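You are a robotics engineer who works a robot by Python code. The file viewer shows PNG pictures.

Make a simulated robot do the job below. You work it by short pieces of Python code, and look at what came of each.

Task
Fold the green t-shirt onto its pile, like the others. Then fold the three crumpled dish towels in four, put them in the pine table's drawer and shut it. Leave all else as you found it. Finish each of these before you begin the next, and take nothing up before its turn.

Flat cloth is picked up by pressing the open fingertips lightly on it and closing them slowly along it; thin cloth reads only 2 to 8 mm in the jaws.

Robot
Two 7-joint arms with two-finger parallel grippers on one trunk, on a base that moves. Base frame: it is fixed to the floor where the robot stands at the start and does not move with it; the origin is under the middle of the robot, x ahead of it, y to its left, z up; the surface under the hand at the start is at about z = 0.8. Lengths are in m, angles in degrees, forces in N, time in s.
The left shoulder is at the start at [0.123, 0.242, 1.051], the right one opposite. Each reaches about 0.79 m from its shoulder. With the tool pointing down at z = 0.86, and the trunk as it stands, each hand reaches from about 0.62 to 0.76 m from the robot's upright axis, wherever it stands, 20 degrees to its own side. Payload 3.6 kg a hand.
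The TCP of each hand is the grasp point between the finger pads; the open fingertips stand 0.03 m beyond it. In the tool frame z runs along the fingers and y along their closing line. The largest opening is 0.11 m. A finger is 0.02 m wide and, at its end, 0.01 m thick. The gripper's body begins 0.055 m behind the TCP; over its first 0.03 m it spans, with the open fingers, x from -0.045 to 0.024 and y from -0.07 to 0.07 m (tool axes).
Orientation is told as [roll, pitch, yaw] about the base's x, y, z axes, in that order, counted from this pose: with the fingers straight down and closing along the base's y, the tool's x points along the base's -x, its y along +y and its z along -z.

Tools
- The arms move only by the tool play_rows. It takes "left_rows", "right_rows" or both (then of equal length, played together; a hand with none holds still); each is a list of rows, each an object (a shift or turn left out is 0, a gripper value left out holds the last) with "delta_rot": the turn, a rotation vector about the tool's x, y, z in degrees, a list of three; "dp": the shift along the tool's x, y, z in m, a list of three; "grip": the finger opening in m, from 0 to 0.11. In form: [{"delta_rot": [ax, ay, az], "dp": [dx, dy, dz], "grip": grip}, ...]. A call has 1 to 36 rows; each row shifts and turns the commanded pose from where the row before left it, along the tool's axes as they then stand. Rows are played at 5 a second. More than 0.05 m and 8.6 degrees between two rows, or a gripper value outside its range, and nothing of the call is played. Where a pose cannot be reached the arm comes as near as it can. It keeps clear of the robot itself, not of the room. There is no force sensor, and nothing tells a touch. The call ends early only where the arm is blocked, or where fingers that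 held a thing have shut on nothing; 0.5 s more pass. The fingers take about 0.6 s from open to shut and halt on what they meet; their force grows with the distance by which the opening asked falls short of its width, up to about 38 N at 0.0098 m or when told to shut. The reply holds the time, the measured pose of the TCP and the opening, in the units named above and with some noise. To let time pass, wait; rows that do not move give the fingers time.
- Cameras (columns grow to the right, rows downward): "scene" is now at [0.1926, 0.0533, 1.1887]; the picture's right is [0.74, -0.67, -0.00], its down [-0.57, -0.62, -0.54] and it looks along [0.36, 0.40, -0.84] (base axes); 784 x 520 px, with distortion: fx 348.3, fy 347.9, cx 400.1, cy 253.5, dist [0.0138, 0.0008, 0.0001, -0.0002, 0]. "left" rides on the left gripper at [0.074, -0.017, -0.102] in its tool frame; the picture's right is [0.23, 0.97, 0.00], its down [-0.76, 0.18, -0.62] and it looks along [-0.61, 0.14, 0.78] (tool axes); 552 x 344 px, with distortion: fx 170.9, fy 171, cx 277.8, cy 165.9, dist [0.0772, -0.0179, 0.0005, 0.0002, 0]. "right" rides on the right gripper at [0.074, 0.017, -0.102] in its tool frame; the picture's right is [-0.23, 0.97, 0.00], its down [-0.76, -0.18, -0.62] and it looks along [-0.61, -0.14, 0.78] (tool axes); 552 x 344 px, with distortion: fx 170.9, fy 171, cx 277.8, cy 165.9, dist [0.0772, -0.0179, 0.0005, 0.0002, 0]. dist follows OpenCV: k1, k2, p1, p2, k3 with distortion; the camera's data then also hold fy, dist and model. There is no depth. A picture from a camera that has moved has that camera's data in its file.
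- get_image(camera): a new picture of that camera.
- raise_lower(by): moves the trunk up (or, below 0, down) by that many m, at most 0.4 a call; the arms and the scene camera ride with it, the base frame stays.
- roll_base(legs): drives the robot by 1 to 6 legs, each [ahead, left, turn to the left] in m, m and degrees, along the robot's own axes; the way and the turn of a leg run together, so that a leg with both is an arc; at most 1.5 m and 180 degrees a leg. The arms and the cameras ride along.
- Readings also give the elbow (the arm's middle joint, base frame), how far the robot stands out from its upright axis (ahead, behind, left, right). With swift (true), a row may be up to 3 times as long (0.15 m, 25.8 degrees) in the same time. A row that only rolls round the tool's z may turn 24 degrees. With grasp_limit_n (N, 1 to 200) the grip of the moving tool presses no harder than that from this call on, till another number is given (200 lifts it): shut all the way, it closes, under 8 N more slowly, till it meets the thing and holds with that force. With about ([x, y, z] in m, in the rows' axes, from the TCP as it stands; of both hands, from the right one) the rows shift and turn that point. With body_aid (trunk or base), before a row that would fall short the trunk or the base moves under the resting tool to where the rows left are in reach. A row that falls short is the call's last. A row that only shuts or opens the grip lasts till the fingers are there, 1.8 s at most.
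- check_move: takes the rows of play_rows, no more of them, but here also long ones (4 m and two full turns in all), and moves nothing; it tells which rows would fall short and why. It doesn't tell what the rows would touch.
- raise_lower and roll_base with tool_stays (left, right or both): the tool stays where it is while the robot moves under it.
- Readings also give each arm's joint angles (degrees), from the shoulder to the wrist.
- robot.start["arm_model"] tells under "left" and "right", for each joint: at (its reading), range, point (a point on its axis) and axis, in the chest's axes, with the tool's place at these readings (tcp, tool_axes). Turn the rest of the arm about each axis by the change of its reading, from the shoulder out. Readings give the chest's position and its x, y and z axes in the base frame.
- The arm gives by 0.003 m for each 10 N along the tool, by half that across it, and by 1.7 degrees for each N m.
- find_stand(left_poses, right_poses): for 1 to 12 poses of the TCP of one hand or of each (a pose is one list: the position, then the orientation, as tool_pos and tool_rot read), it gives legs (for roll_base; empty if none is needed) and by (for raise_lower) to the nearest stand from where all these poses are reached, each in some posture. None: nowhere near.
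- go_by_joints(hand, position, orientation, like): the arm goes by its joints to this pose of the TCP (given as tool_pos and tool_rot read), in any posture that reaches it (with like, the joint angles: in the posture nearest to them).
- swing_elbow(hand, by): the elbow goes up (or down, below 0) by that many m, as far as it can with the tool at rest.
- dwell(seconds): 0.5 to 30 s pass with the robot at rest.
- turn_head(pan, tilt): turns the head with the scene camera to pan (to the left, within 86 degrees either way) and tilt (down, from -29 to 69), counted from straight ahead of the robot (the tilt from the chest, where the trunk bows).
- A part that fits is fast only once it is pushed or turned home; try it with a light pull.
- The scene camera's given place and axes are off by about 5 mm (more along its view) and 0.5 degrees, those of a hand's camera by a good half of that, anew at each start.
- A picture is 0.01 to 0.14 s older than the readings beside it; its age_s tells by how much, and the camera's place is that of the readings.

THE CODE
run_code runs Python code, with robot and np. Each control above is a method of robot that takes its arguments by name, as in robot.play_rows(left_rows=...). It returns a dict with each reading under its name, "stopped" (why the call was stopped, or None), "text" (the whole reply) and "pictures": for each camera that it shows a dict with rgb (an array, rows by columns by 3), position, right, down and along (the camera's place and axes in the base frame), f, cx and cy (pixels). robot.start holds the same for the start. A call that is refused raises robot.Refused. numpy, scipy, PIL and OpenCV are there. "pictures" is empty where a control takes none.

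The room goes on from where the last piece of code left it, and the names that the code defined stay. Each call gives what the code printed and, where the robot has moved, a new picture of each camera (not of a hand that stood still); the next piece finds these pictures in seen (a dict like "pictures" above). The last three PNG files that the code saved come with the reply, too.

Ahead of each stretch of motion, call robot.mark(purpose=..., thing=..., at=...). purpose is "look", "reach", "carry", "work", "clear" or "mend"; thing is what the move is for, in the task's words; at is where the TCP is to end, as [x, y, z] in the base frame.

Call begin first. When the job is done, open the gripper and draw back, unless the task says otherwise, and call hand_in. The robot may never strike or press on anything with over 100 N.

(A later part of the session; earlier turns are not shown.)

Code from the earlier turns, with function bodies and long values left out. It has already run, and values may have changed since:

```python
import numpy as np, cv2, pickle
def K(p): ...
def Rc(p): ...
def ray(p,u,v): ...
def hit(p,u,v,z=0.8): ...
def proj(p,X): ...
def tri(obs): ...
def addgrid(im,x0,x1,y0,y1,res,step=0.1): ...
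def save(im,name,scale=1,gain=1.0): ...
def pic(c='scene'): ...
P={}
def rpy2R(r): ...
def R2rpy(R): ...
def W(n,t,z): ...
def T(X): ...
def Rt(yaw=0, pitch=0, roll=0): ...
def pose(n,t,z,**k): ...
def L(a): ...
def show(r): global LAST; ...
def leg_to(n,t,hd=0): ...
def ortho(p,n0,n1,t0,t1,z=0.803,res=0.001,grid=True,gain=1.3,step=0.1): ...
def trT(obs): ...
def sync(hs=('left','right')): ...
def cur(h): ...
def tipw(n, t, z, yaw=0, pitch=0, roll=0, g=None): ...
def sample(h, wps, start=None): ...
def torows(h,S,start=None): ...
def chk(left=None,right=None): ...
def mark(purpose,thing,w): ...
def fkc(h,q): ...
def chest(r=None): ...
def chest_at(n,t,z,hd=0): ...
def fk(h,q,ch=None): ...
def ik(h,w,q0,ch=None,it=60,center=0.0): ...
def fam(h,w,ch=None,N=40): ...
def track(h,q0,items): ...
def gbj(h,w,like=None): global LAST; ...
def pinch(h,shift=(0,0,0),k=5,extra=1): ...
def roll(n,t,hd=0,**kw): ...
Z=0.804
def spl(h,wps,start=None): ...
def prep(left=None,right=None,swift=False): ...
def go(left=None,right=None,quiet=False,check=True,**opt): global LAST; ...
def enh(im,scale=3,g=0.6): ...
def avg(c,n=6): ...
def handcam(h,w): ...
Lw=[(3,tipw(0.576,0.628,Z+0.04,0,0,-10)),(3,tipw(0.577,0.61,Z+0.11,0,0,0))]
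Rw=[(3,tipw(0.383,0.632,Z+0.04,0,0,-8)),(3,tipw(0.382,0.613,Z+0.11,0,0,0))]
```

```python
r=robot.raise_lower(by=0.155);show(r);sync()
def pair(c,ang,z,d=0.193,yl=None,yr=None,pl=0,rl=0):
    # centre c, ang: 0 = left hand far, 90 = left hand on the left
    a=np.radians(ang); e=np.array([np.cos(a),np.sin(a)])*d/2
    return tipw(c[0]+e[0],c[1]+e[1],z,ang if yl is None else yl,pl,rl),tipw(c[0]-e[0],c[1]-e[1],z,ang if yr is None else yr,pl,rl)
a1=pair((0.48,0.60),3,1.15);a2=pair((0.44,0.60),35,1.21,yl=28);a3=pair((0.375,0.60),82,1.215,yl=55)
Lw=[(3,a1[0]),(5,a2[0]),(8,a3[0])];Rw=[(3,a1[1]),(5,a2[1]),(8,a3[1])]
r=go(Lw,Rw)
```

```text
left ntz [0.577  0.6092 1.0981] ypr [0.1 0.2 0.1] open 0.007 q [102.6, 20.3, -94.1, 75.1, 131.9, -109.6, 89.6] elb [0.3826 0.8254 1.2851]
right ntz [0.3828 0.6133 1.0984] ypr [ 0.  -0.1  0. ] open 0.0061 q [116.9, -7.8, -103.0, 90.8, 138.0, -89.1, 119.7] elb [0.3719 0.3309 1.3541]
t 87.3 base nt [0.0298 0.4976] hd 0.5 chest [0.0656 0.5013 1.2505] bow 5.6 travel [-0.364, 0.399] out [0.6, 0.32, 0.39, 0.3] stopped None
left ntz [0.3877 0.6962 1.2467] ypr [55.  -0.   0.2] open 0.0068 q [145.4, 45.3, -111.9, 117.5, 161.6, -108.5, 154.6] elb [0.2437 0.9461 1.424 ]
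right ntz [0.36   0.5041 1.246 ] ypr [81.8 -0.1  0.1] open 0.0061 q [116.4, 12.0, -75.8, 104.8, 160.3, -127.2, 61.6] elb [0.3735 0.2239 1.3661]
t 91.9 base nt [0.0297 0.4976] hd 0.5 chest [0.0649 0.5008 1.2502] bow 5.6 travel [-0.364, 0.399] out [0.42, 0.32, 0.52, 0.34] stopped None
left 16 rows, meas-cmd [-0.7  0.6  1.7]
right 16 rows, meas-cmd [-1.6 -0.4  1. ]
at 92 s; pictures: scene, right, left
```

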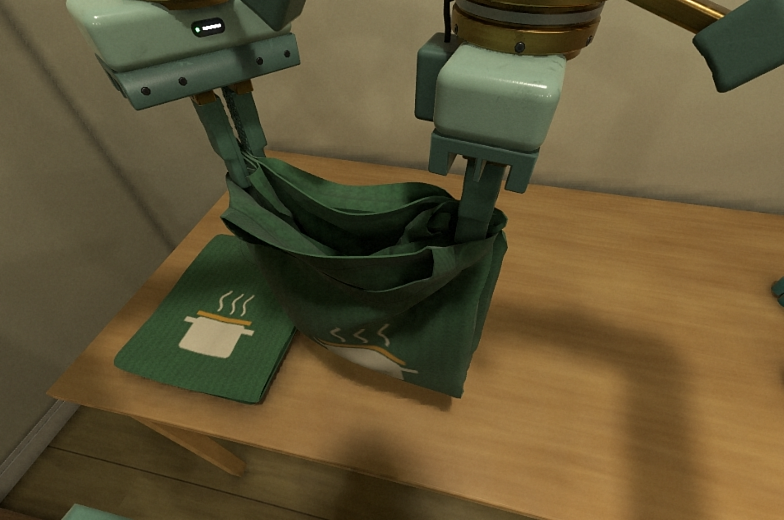

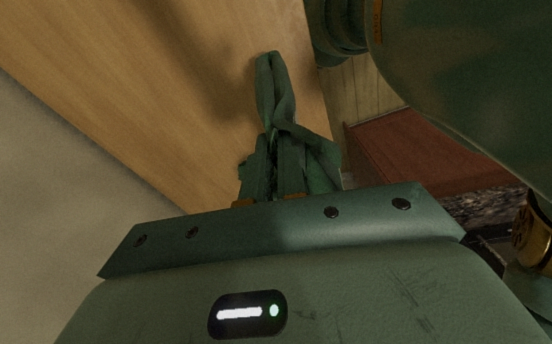

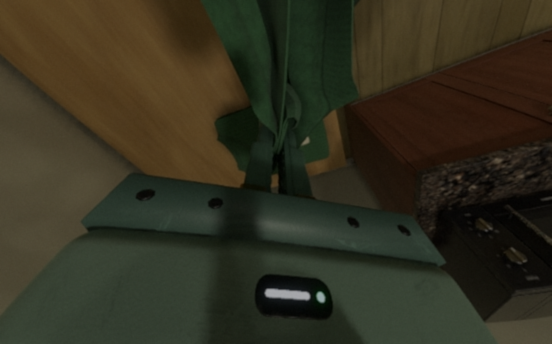

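```python
P['s18']=avg('scene',3);P['r18']=avg('right',3);P['l18']=avg('left',3)
save(enh(P['s18']['rgb'][120:420,190:540],4),'a.png')
save(np.vstack([enh(P['l18']['rgb'][0:220,150:420],3.3),enh(P['r18']['rgb'][0:220,150:420],3.3)]),'b.png')
trT([(P['s18'],462,397),(P['r18'],275,51)])
```

```text
[0.3533 0.4707 0.9104] [array([1.1, 0.9]), array([-0.1,  1.1])]
at 93 s; pictures: a.png, b.png
```

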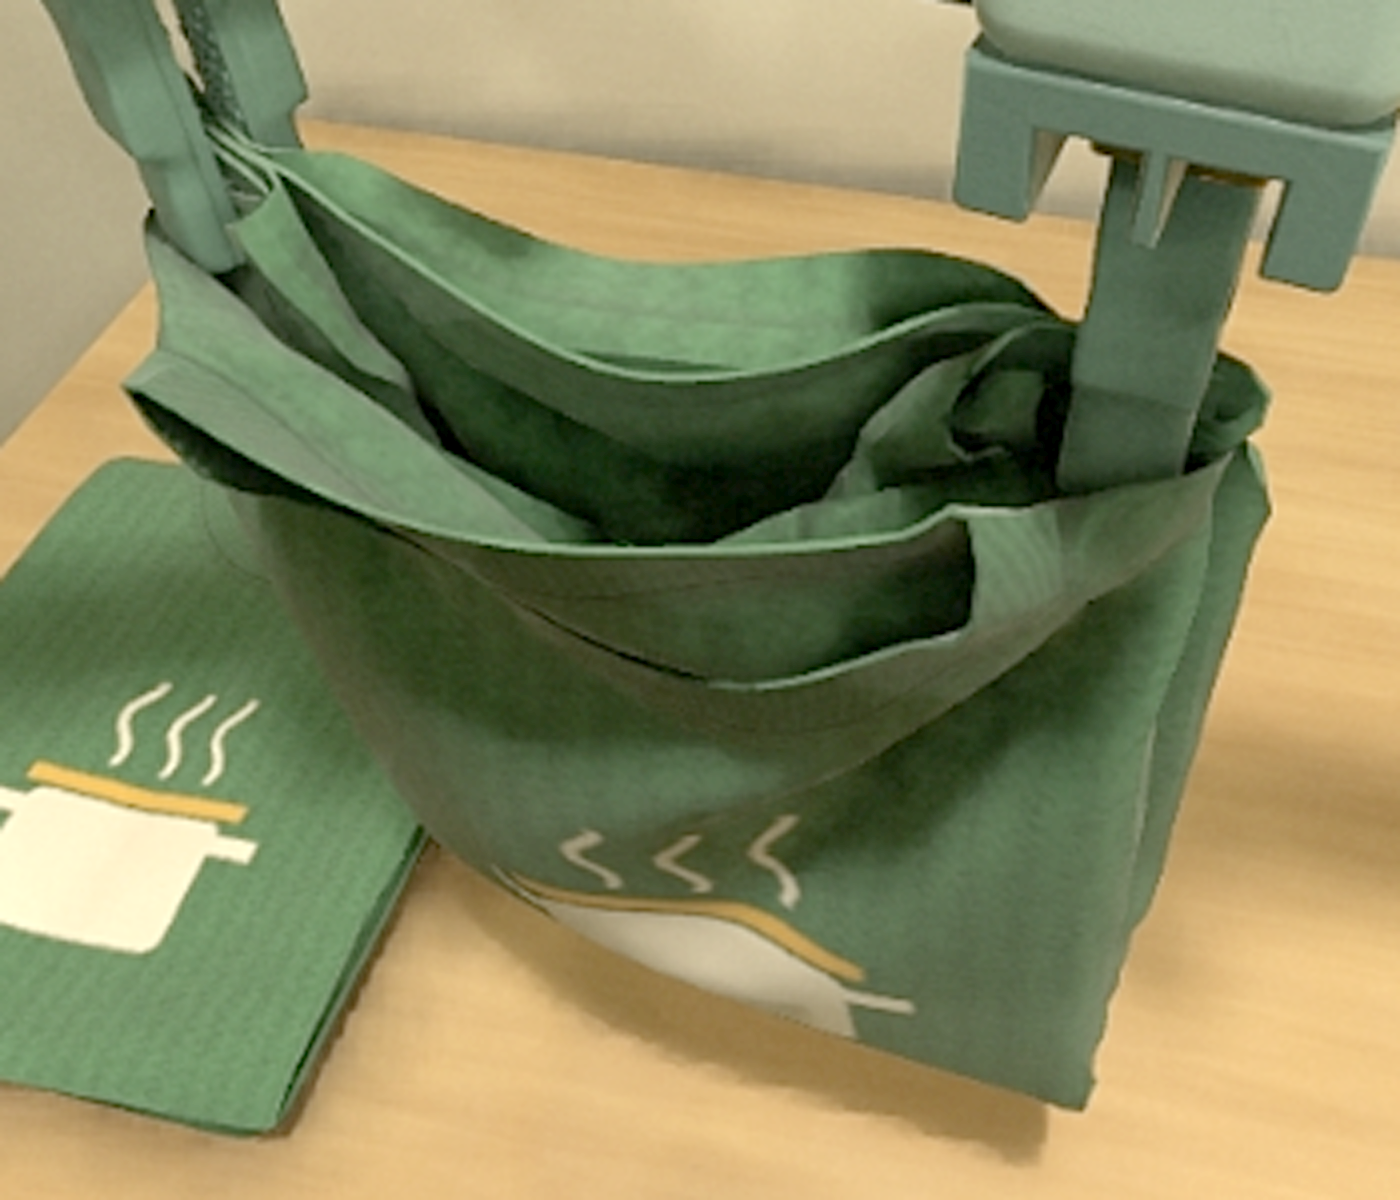

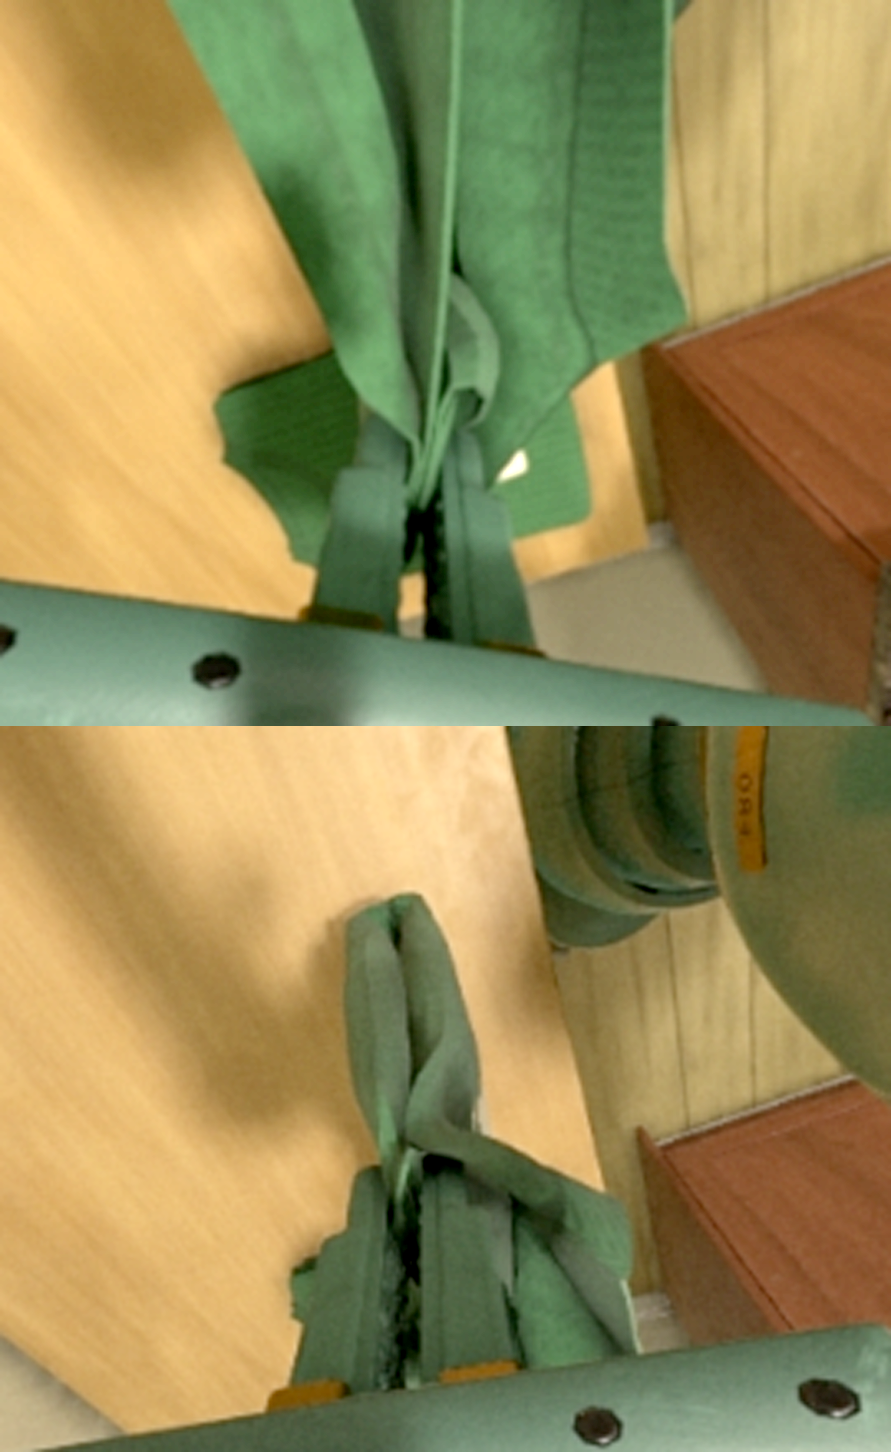

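```python
r=roll(0.035,0.755,8)
P['s19']=avg('scene',3);P['r19']=avg('right',3);P['l19']=avg('left',3)
save(np.hstack([ortho(P['s19'],0.2,0.75,0.65,1.2,0.845,0.0007,gain=1.8,step=0.05),ortho(P['r19'],0.2,0.75,0.65,1.2,0.845,0.0007,gain=2,step=0.05)]),'a.png')
```

```text
left ntz [0.3655 0.9987 1.2474] ypr [62.3 -0.1  0. ] open 0.0068 q [145.4, 45.6, -111.8, 117.6, 161.6, -108.4, 154.4] elb [0.1896 1.2304 1.423 ]
right ntz [0.3632 0.8042 1.2463] ypr [89.2 -0.   0.1] open 0.006 q [116.5, 12.1, -75.8, 104.8, 160.3, -127.2, 61.6] elb [0.4129 0.5292 1.3658]
t 95.2 base nt [0.0331 0.7632] hd 7.7 chest [0.0706 0.7632 1.2503] bow 5.5 travel [-0.364, 0.399] out [0.42, 0.32, 0.52, 0.34] stopped None
at 96 s; pictures: scene, right, left, a.png
```

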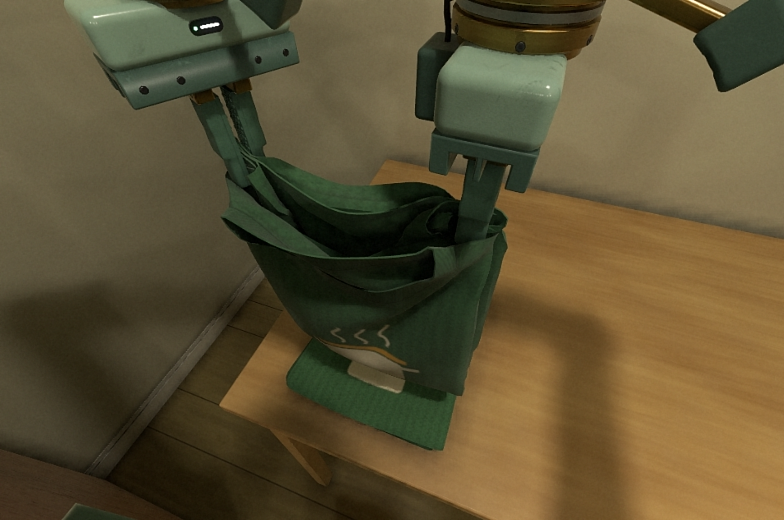

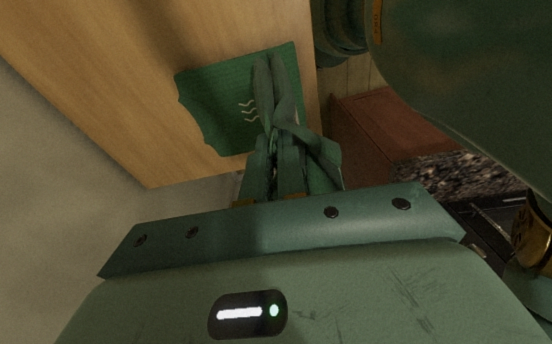

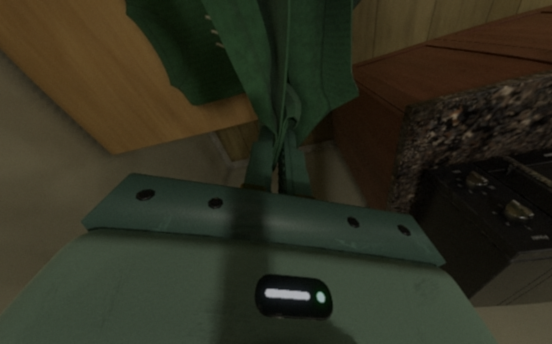

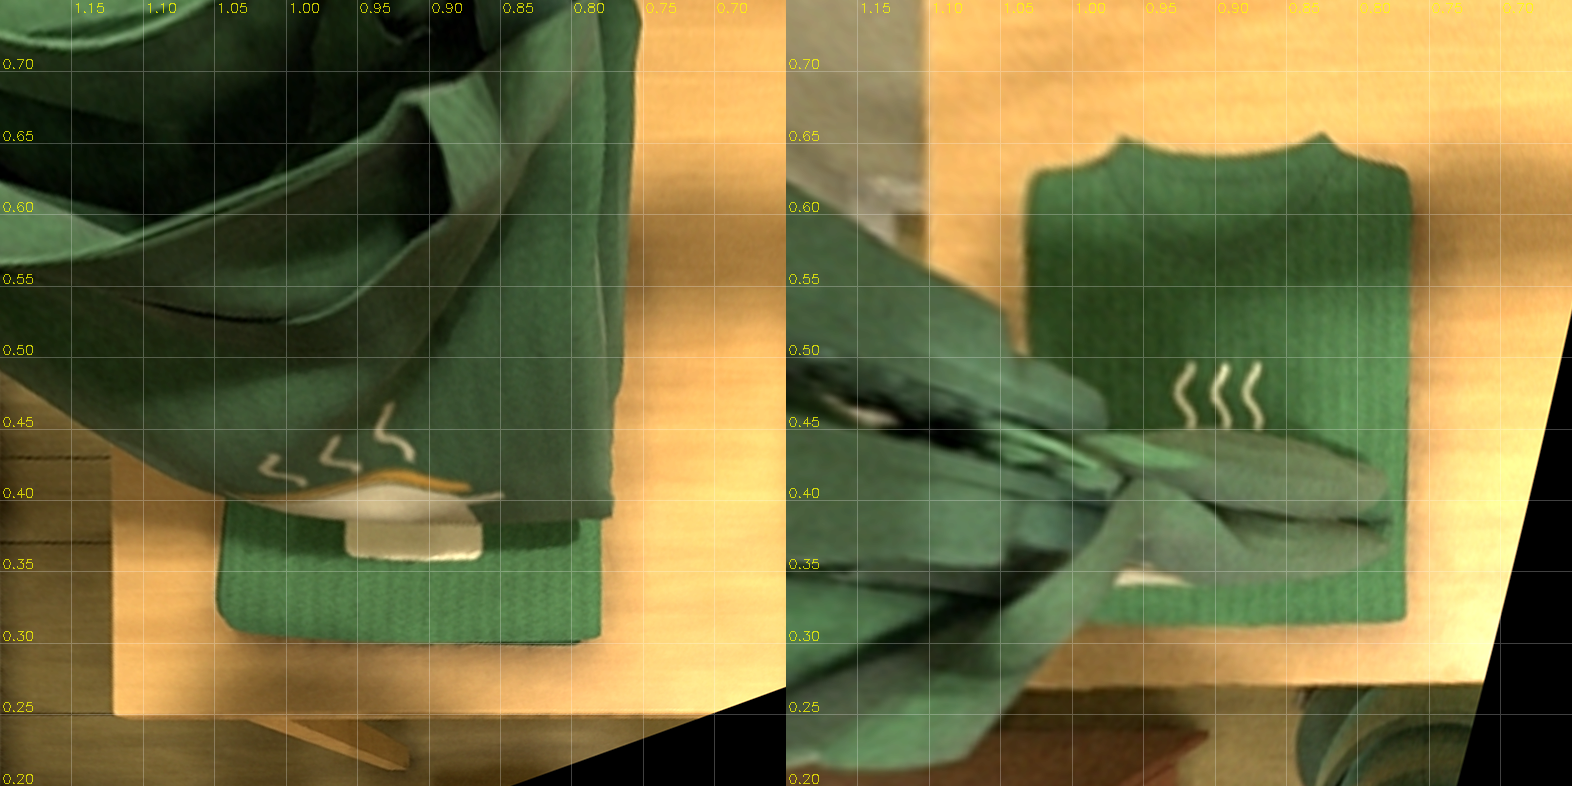

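```python
def both(pts,yls,d=0.2,tc=0.9):
    Lw=[(k,tipw(n,tc+d/2,z,yl)) for (k,n,z),yl in zip(pts,yls)];Rw=[(k,tipw(n,tc-d/2,z,90)) for (k,n,z) in pts];return Lw,Rw
Lw,Rw=both([(4,0.312,1.18),(3,0.325,1.153),(3,0.385,1.132),(4,0.47,1.078),(4,0.545,0.995)],[58,60,66,75,84])
mark('carry','green t-shirt onto its pile',tipw(0.605,0.9,0.875))
r=go(Lw,Rw)
P['s20']=avg('scene',3);P['r20']=avg('right',3);P['l20']=avg('left',3)
save(np.hstack([ortho(P['s20'],0.2,0.75,0.65,1.2,0.86,0.0007,gain=1.8,step=0.05),ortho(P['r20'],0.2,0.75,0.65,1.2,0.86,0.0007,gain=2,step=0.05)]),'a.png')
```

```text
left ntz [0.5462 1.0008 1.024 ] ypr [84.2 -0.1 -0. ] open 0.0068 q [108.7, 27.4, -117.2, 82.6, 129.4, -84.3, 150.6] elb [0.3222 1.1644 1.3012]
right ntz [0.5443 0.8008 1.0244] ypr [89.9 -0.1 -0.1] open 0.006 q [79.1, 10.1, -71.4, 78.0, 115.2, -126.6, 26.1] elb [0.4255 0.5413 1.1682]
t 100.6 base nt [0.0332 0.7628] hd 7.7 chest [0.0707 0.7644 1.2494] bow 5.6 travel [-0.364, 0.399] out [0.6, 0.32, 0.44, 0.34] stopped None
left 18 rows, meas-cmd [ 1.2  0.8 -1. ]
right 18 rows, meas-cmd [-0.7  0.8 -0.6]
at 101 s; pictures: scene, right, left, a.png
```

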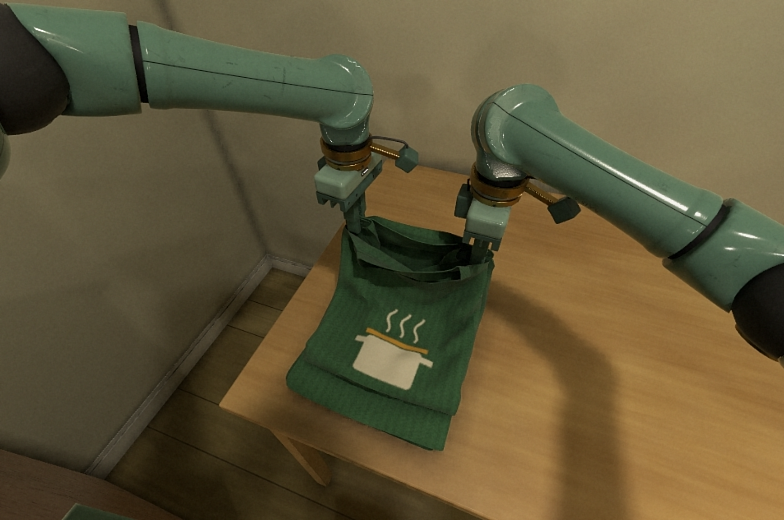

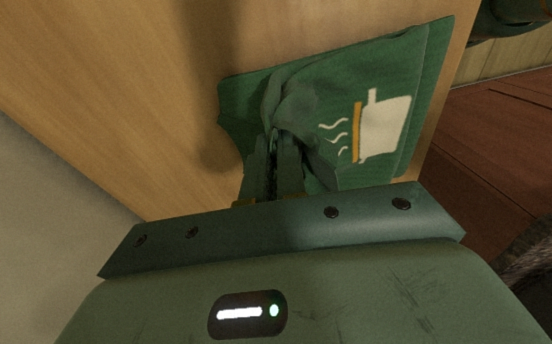

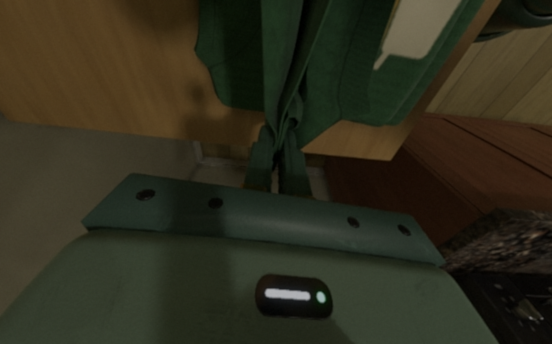

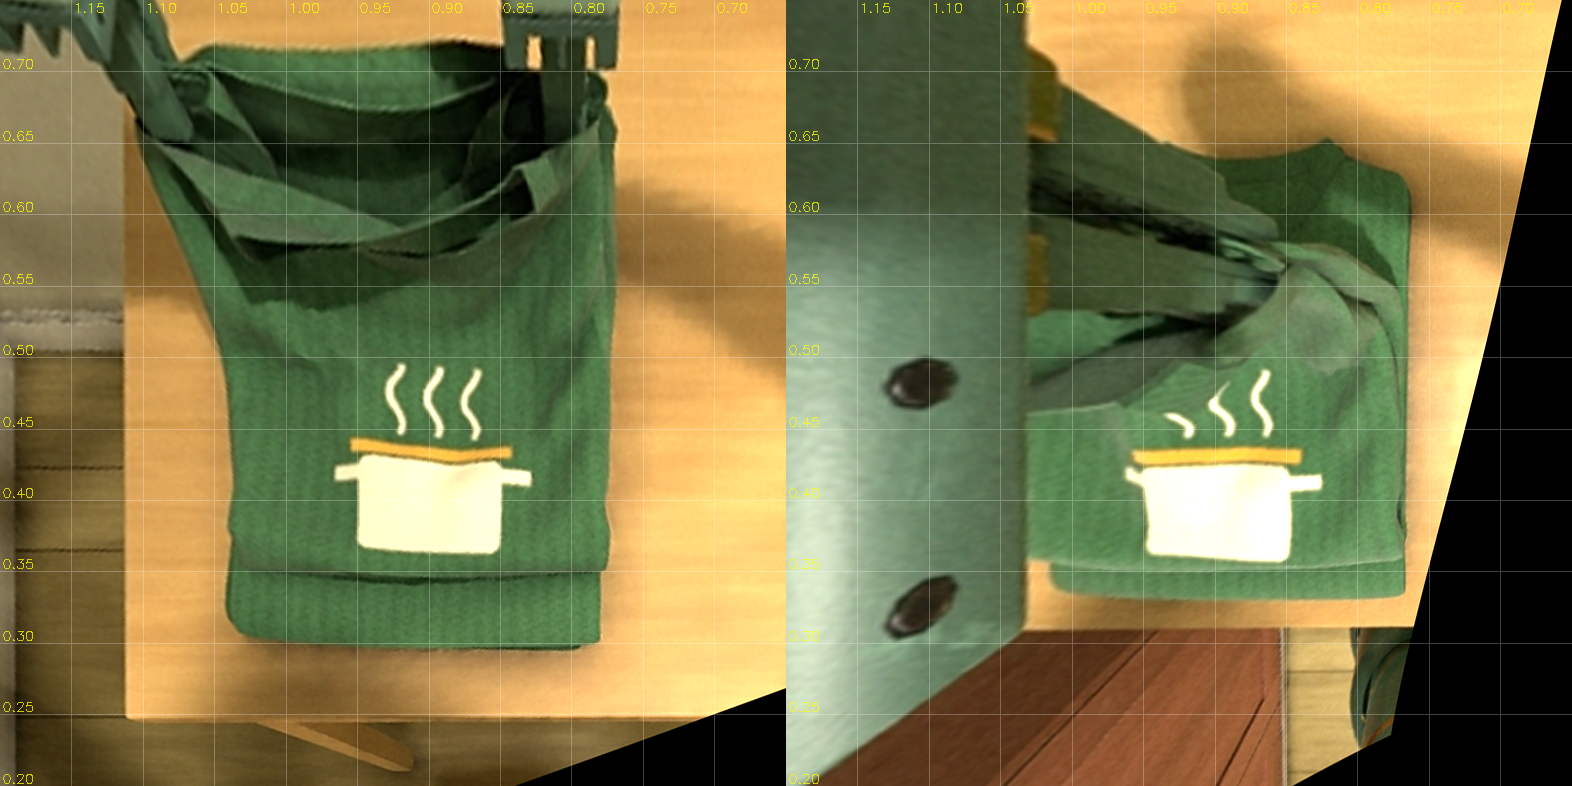

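```python
P['r20']=avg('right',8);P['s20']=avg('scene',8)
save(enh(P['r20']['rgb'][0:200,200:480],5.5),'a.png')
save(enh(P['s20']['rgb'][200:470,270:520],5),'b.png')
s=P['s20'];rr=P['r20']
trT([(s,409,389),(rr,411,96)])
trT([(s,433,366),(rr,371,89)])
trT([(s,457,414),(rr,428,25)])
trT([(s,444,449),(rr,454,16)])
```

```text
[0.3625 0.8492 0.8663] [array([0.6, 0.5]), array([-0.4,  0.9])]
[0.4138 0.8265 0.8595] [array([-0.1, -0.1]), array([ 0.1, -0.2])]
[0.3564 0.7718 0.8544] [array([0.4, 0.2]), array([-0.3,  0.7])]
[0.3115 0.776  0.8275] [array([1.3, 0.8]), array([-1. ,  2.1])]
at 101 s; pictures: a.png, b.png
```

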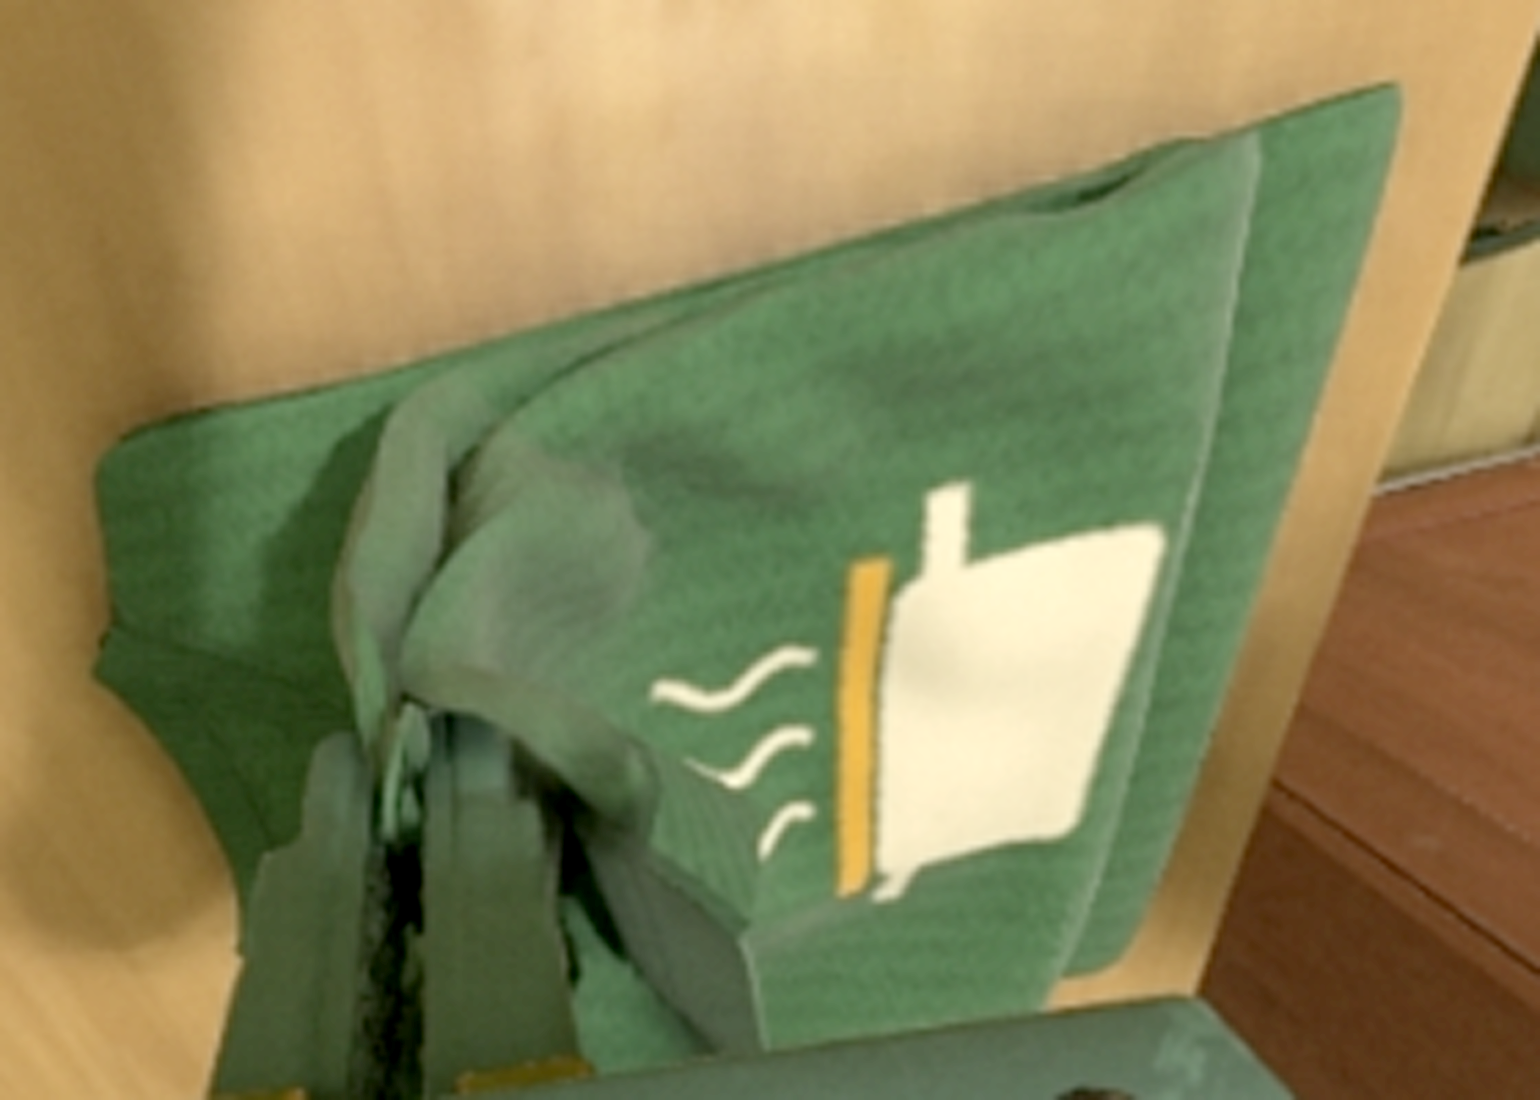

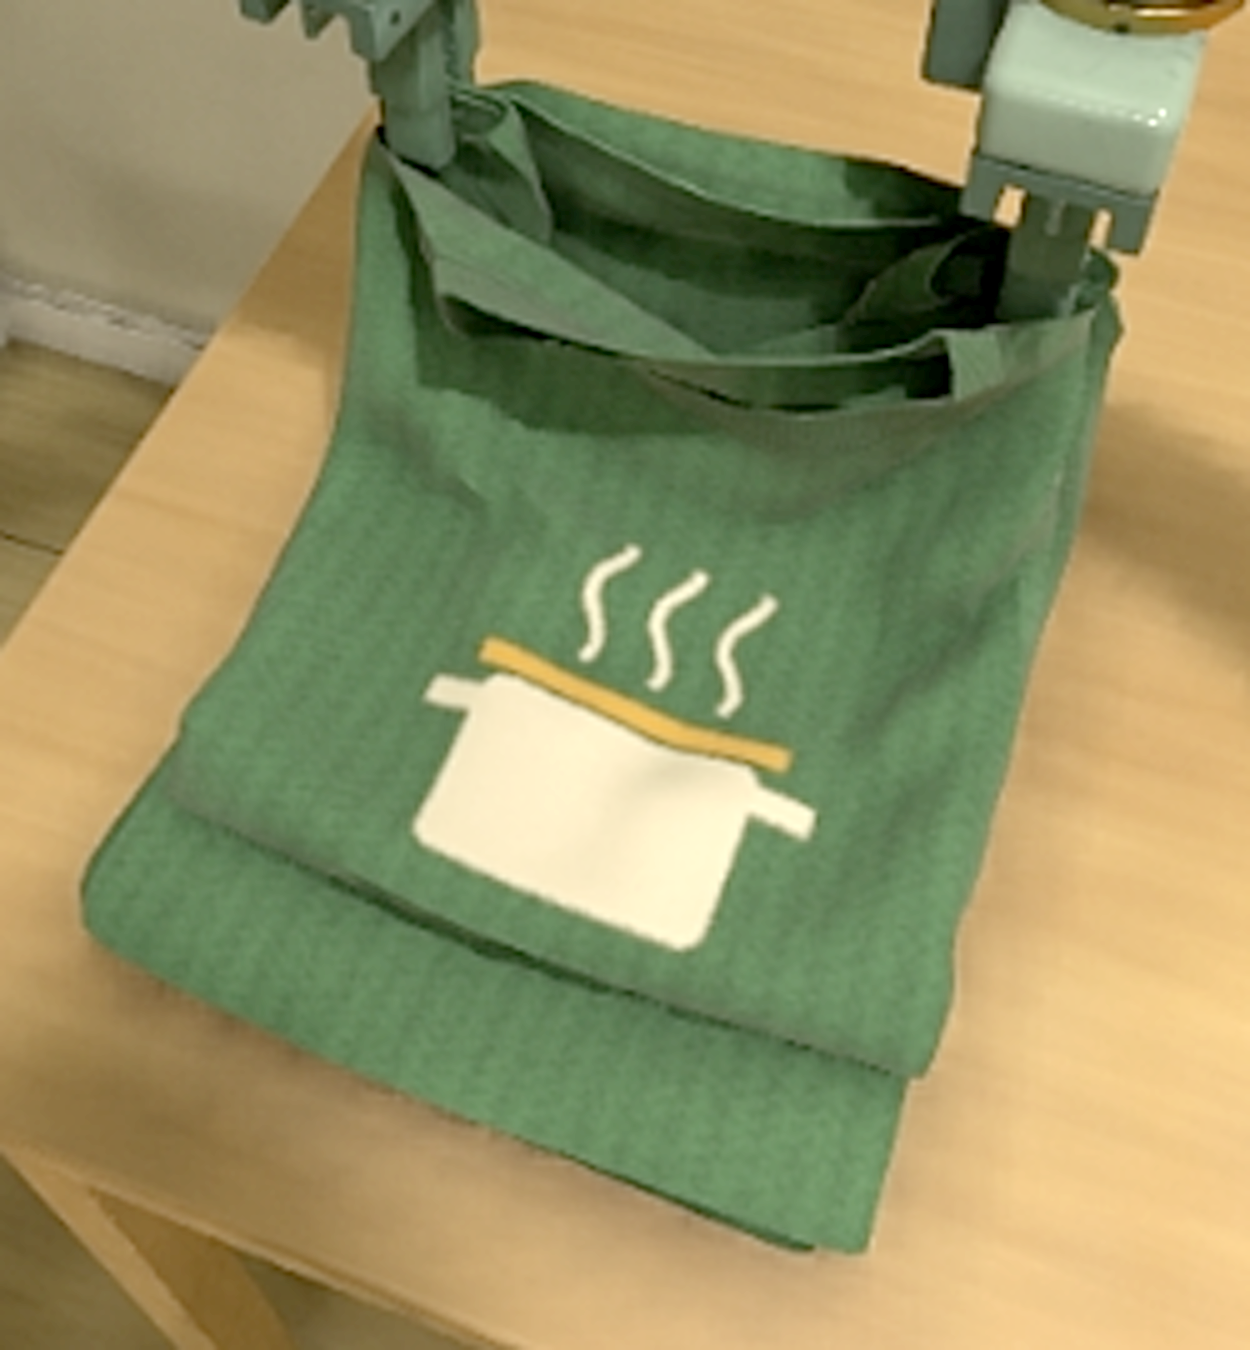

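```python
def both(pts,d=0.2,tc=0.9):
    Lw=[(k,tipw(n,tc+d/2,z,yl,0,rl)) for (k,n,z,yl,rl) in pts];Rw=[(k,tipw(n,tc-d/2,z,90,0,rl)) for (k,n,z,yl,rl) in pts];return Lw,Rw
Lw,Rw=both([(3,0.47,1.09,75,3),(3,0.39,1.19,64,8),(3,0.33,1.215,58,12),(3,0.285,1.20,56,15),(3,0.28,1.165,56,15),(2,0.28,1.165,56,15)])
mark('mend','green t-shirt, free the tucked end',tipw(0.28,0.9,1.165))
r=go(Lw,Rw)
P['s21']=avg('scene',3);P['r21']=avg('right',3)
save(enh(P['r21']['rgb'][0:200,180:440],5.5),'a.png')
```

```text
Traceback (most recent call last):
  File "code49", line 6, in <module>
    r=go(Lw,Rw)
  File "code24", line 32, in go
    if 'every row is in reach' not in c['text']: raise RuntimeError('not played (%d rows): '%N+c['text'])
                                                 ^^^^^^^^^^^^^^^^^^^^^^^^^^^^^^^^^^^^^^^^^^^^^^^^^^^^^^^^
RuntimeError: not played (18 rows): left hand would fall short: row 7, 8, 9, 10, 12 (row 7: joint 5 at its end (1 is at the shoulder); short by 0.008 m and 1.0 degrees; another posture of the arm reaches the last pose; with body_aid the robot looks for a place from which the rows are in reach)
right hand would fall short: row 8, 9 (row 8: joint 5 at its end (1 is at the shoulder); short by 0.009 m and 1.0 degrees; another posture of the arm reaches the last pose; with body_aid the robot looks for a place from which the rows are in reach)
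at 101 s; pictures: scene
```

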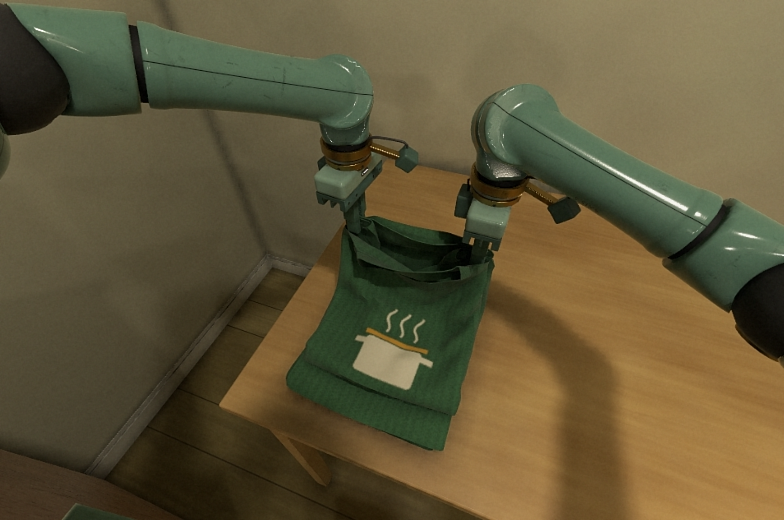

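```python
done=False
for nb,rl in [(0.285,0),(0.285,4),(0.295,0),(0.305,0)]:
    Lw,Rw=both([(3,0.47,1.09,75,0),(3,0.39,1.185,64,0),(3,0.335,1.207,58,rl/2),(3,nb+0.005,1.195,54,rl),(3,nb,1.165,54,rl),(2,nb,1.165,54,rl)])
    try:
        r=go(Lw,Rw); print(nb,rl); done=True; break
    except RuntimeError as e: print(nb,rl,str(e)[:400])
if done:
    P['s21']=avg('scene',3);P['r21']=avg('right',3)
    save(enh(P['r21']['rgb'][0:200,180:440],5.5),'a.png')
```

```text
left ntz [0.2856 1.0014 1.1942] ypr [54.2 -0.1 -0.3] open 0.0066 q [145.5, 55.1, -110.9, 139.2, 155.4, -101.3, 154.9] elb [0.1599 1.263  1.3971]
right ntz [0.2848 0.8007 1.1952] ypr [90.1 -0.1 -0. ] open 0.006 q [113.8, 9.2, -76.6, 121.2, 152.3, -115.3, 70.9] elb [0.4172 0.5454 1.3539]
t 105.0 base nt [0.0332 0.7628] hd 7.7 chest [0.0702 0.7644 1.2508] bow 5.5 travel [-0.364, 0.399] out [0.42, 0.32, 0.55, 0.33] stopped None
left 18 rows, meas-cmd [ 0.6  1.4 -0.8]
right 18 rows, meas-cmd [-0.2  0.7  0.2]
0.285 0
at 105 s; pictures: scene, right, left, a.png
```

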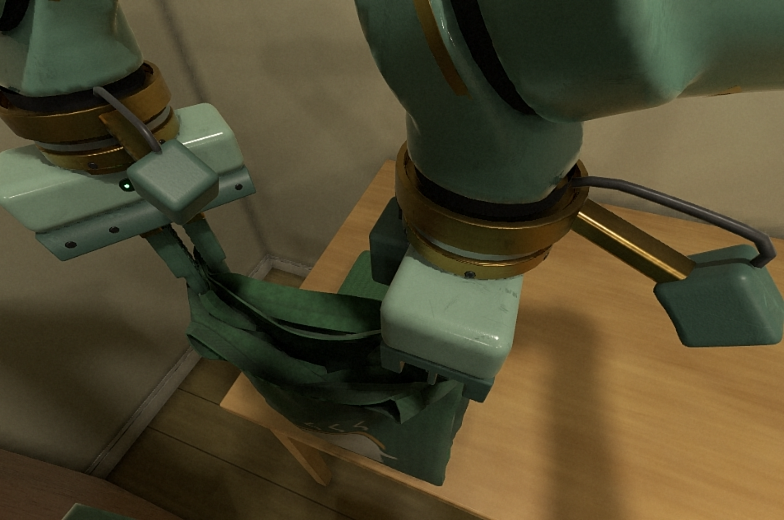

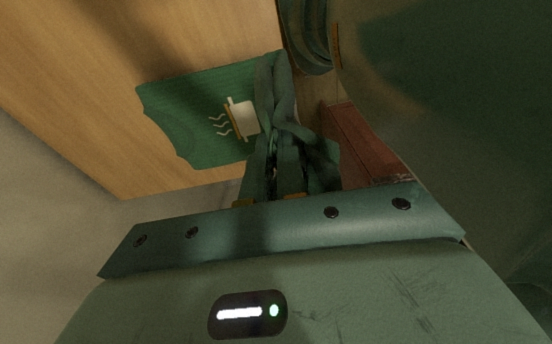

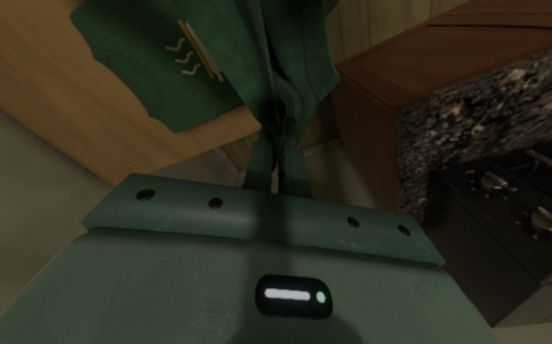

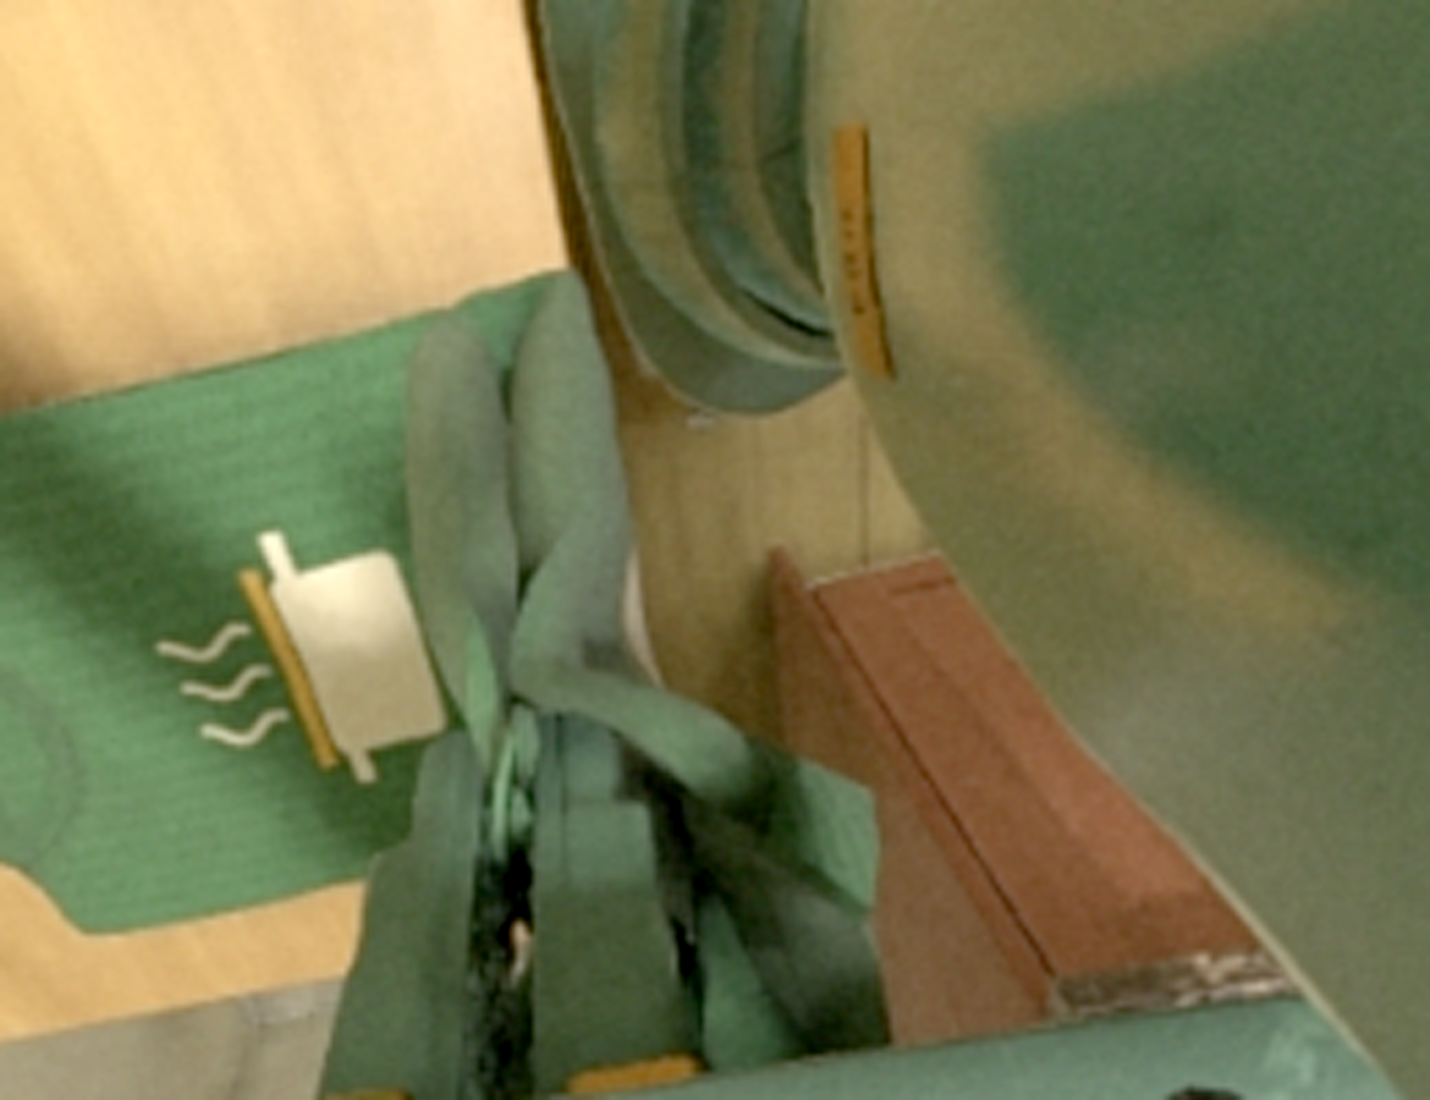

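```python
Lw,Rw=both([(2,0.29,1.147,55,0),(3,0.355,1.132,60,0),(3,0.42,1.097,68,0),(3,0.487,1.045,77,0),(4,0.55,0.975,85,0)])
mark('carry','green t-shirt onto its pile',tipw(0.61,0.9,0.875))
r=go(Lw,Rw)
P['s22']=avg('scene',3);P['r22']=avg('right',3)
save(np.hstack([ortho(P['s22'],0.2,0.75,0.65,1.2,0.85,0.0007,gain=1.8,step=0.05),ortho(P['r22'],0.2,0.75,0.65,1.2,0.85,0.0007,gain=2,step=0.05)]),'a.png')
```

```text
left ntz [0.5508 1.0013 1.0039] ypr [84.8 -0.2 -0.2] open 0.0066 q [105.2, 26.9, -116.3, 80.5, 126.7, -82.9, 150.2] elb [0.3268 1.1621 1.286 ]
right ntz [0.5499 0.8012 1.0045] ypr [90.3 -0.2  0.1] open 0.006 q [77.6, 9.6, -72.6, 75.4, 111.5, -122.6, 21.4] elb [0.4216 0.5433 1.1619]
t 108.9 base nt [0.0332 0.7628] hd 7.7 chest [0.0704 0.7646 1.2511] bow 5.5 travel [-0.364, 0.399] out [0.6, 0.32, 0.44, 0.34] stopped None
left 15 rows, meas-cmd [ 0.8  1.3 -1.1]
right 15 rows, meas-cmd [-0.1  1.2 -0.5]
at 109 s; pictures: scene, right, left, a.png
```

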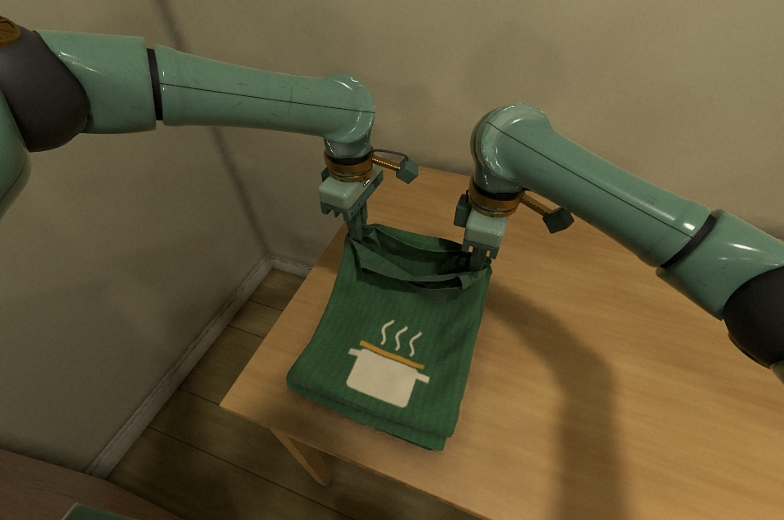

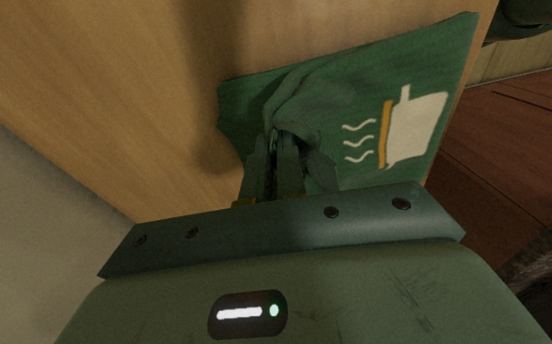

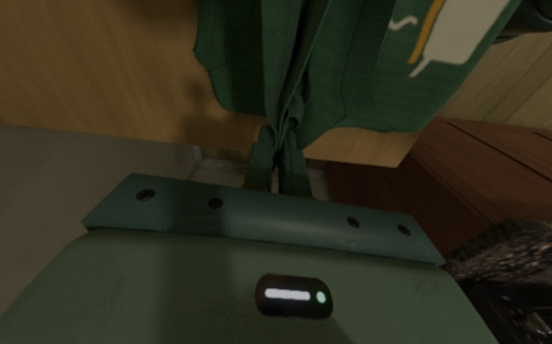

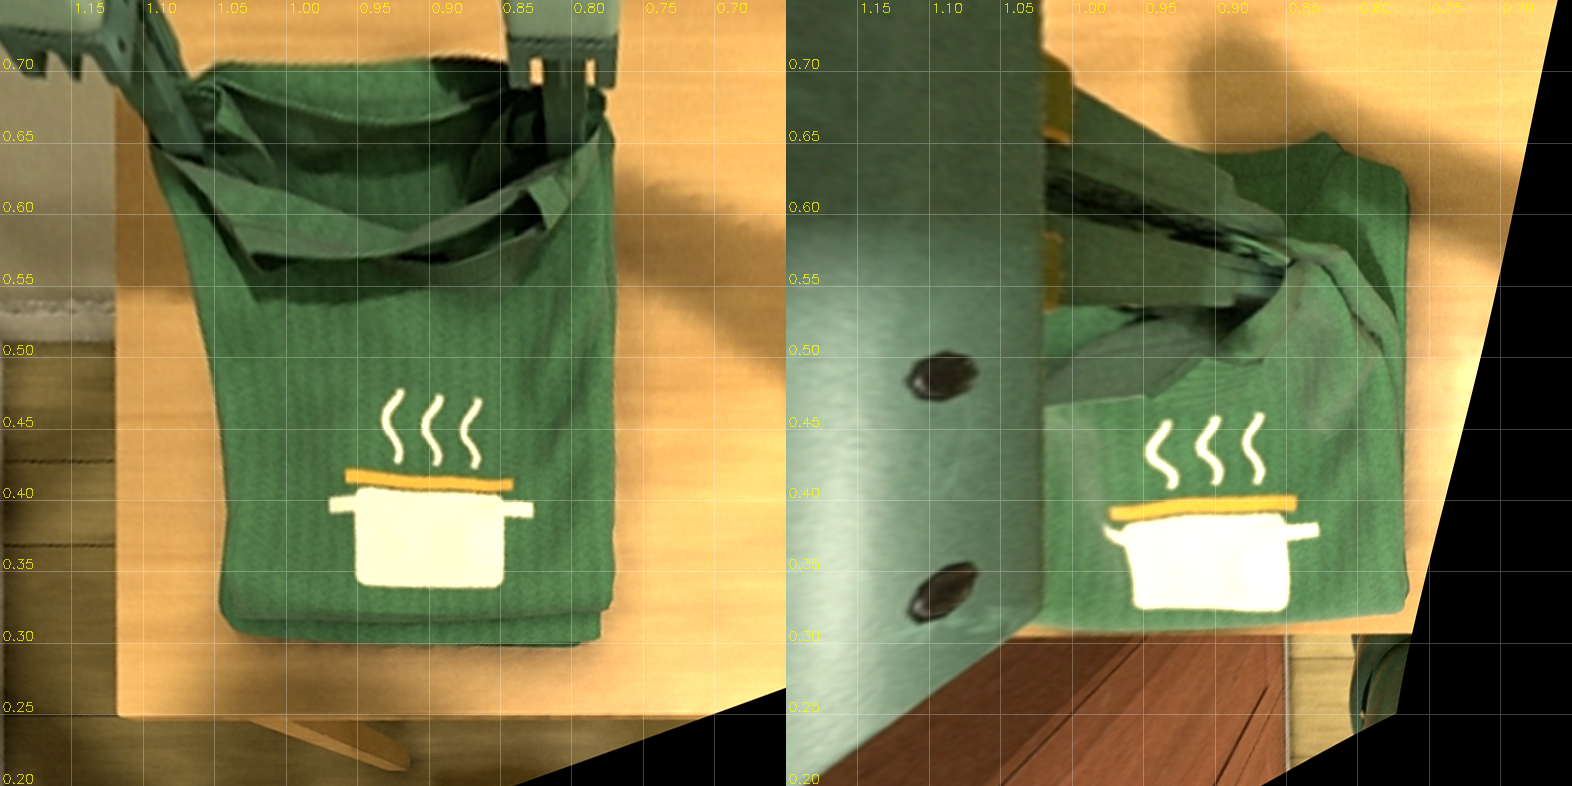

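```python
for rl in (12,8,4,0):
    Lw,Rw=both([(3,0.588,0.92,88,rl/2),(4,0.608,0.868,90,rl)],d=0.204)
    try:
        r=go(Lw,Rw); print(rl); break
    except RuntimeError as e: print(rl,str(e)[:200])
P['s23']=avg('scene',4);P['r23']=avg('right',3);P['l23']=avg('left',3)
save(enh(P['s23']['rgb'][200:470,270:540],5),'b.png')
save(np.vstack([enh(P['l23']['rgb'][0:220,100:500],3.3),enh(P['r23']['rgb'][0:220,100:500],3.3)]),'a.png')
```

```text
12 not played (7 rows): left hand would fall short: row 6, 7 (row 6: the arm is stretched; short by 0.007 m and 1.0 degrees; the last pose is in reach with the trunk moved by -0.15 m; with body_aid the r
8 not played (7 rows): right hand would fall short: row 7 (row 7: the arm is stretched; short by 0.003 m and 0.0 degrees; the last pose is in reach with the trunk moved by -0.1 m; with body_aid the robo
left ntz [0.6108 1.0023 0.8971] ypr [90.  0.  4.] open 0.0066 q [85.7, 7.7, -112.2, 35.0, 130.3, -86.1, 133.4] elb [0.3584 1.0627 1.185 ]
right ntz [0.6104 0.7992 0.8979] ypr [90.  -0.1  4. ] open 0.006 q [72.7, -5.6, -68.6, 32.2, 93.4, -103.4, -14.6] elb [0.3993 0.6227 1.14  ]
t 111.5 base nt [0.0332 0.7628] hd 7.7 chest [0.0702 0.7642 1.2511] bow 5.5 travel [-0.364, 0.399] out [0.68, 0.32, 0.33, 0.3] stopped None
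left 7 rows, meas-cmd [ 0.7  0.3 -0.8]
right 7 rows, meas-cmd [ 0.3  1.2 -0. ]
4
at 112 s; pictures: scene, right, left, b.png, a.png
```

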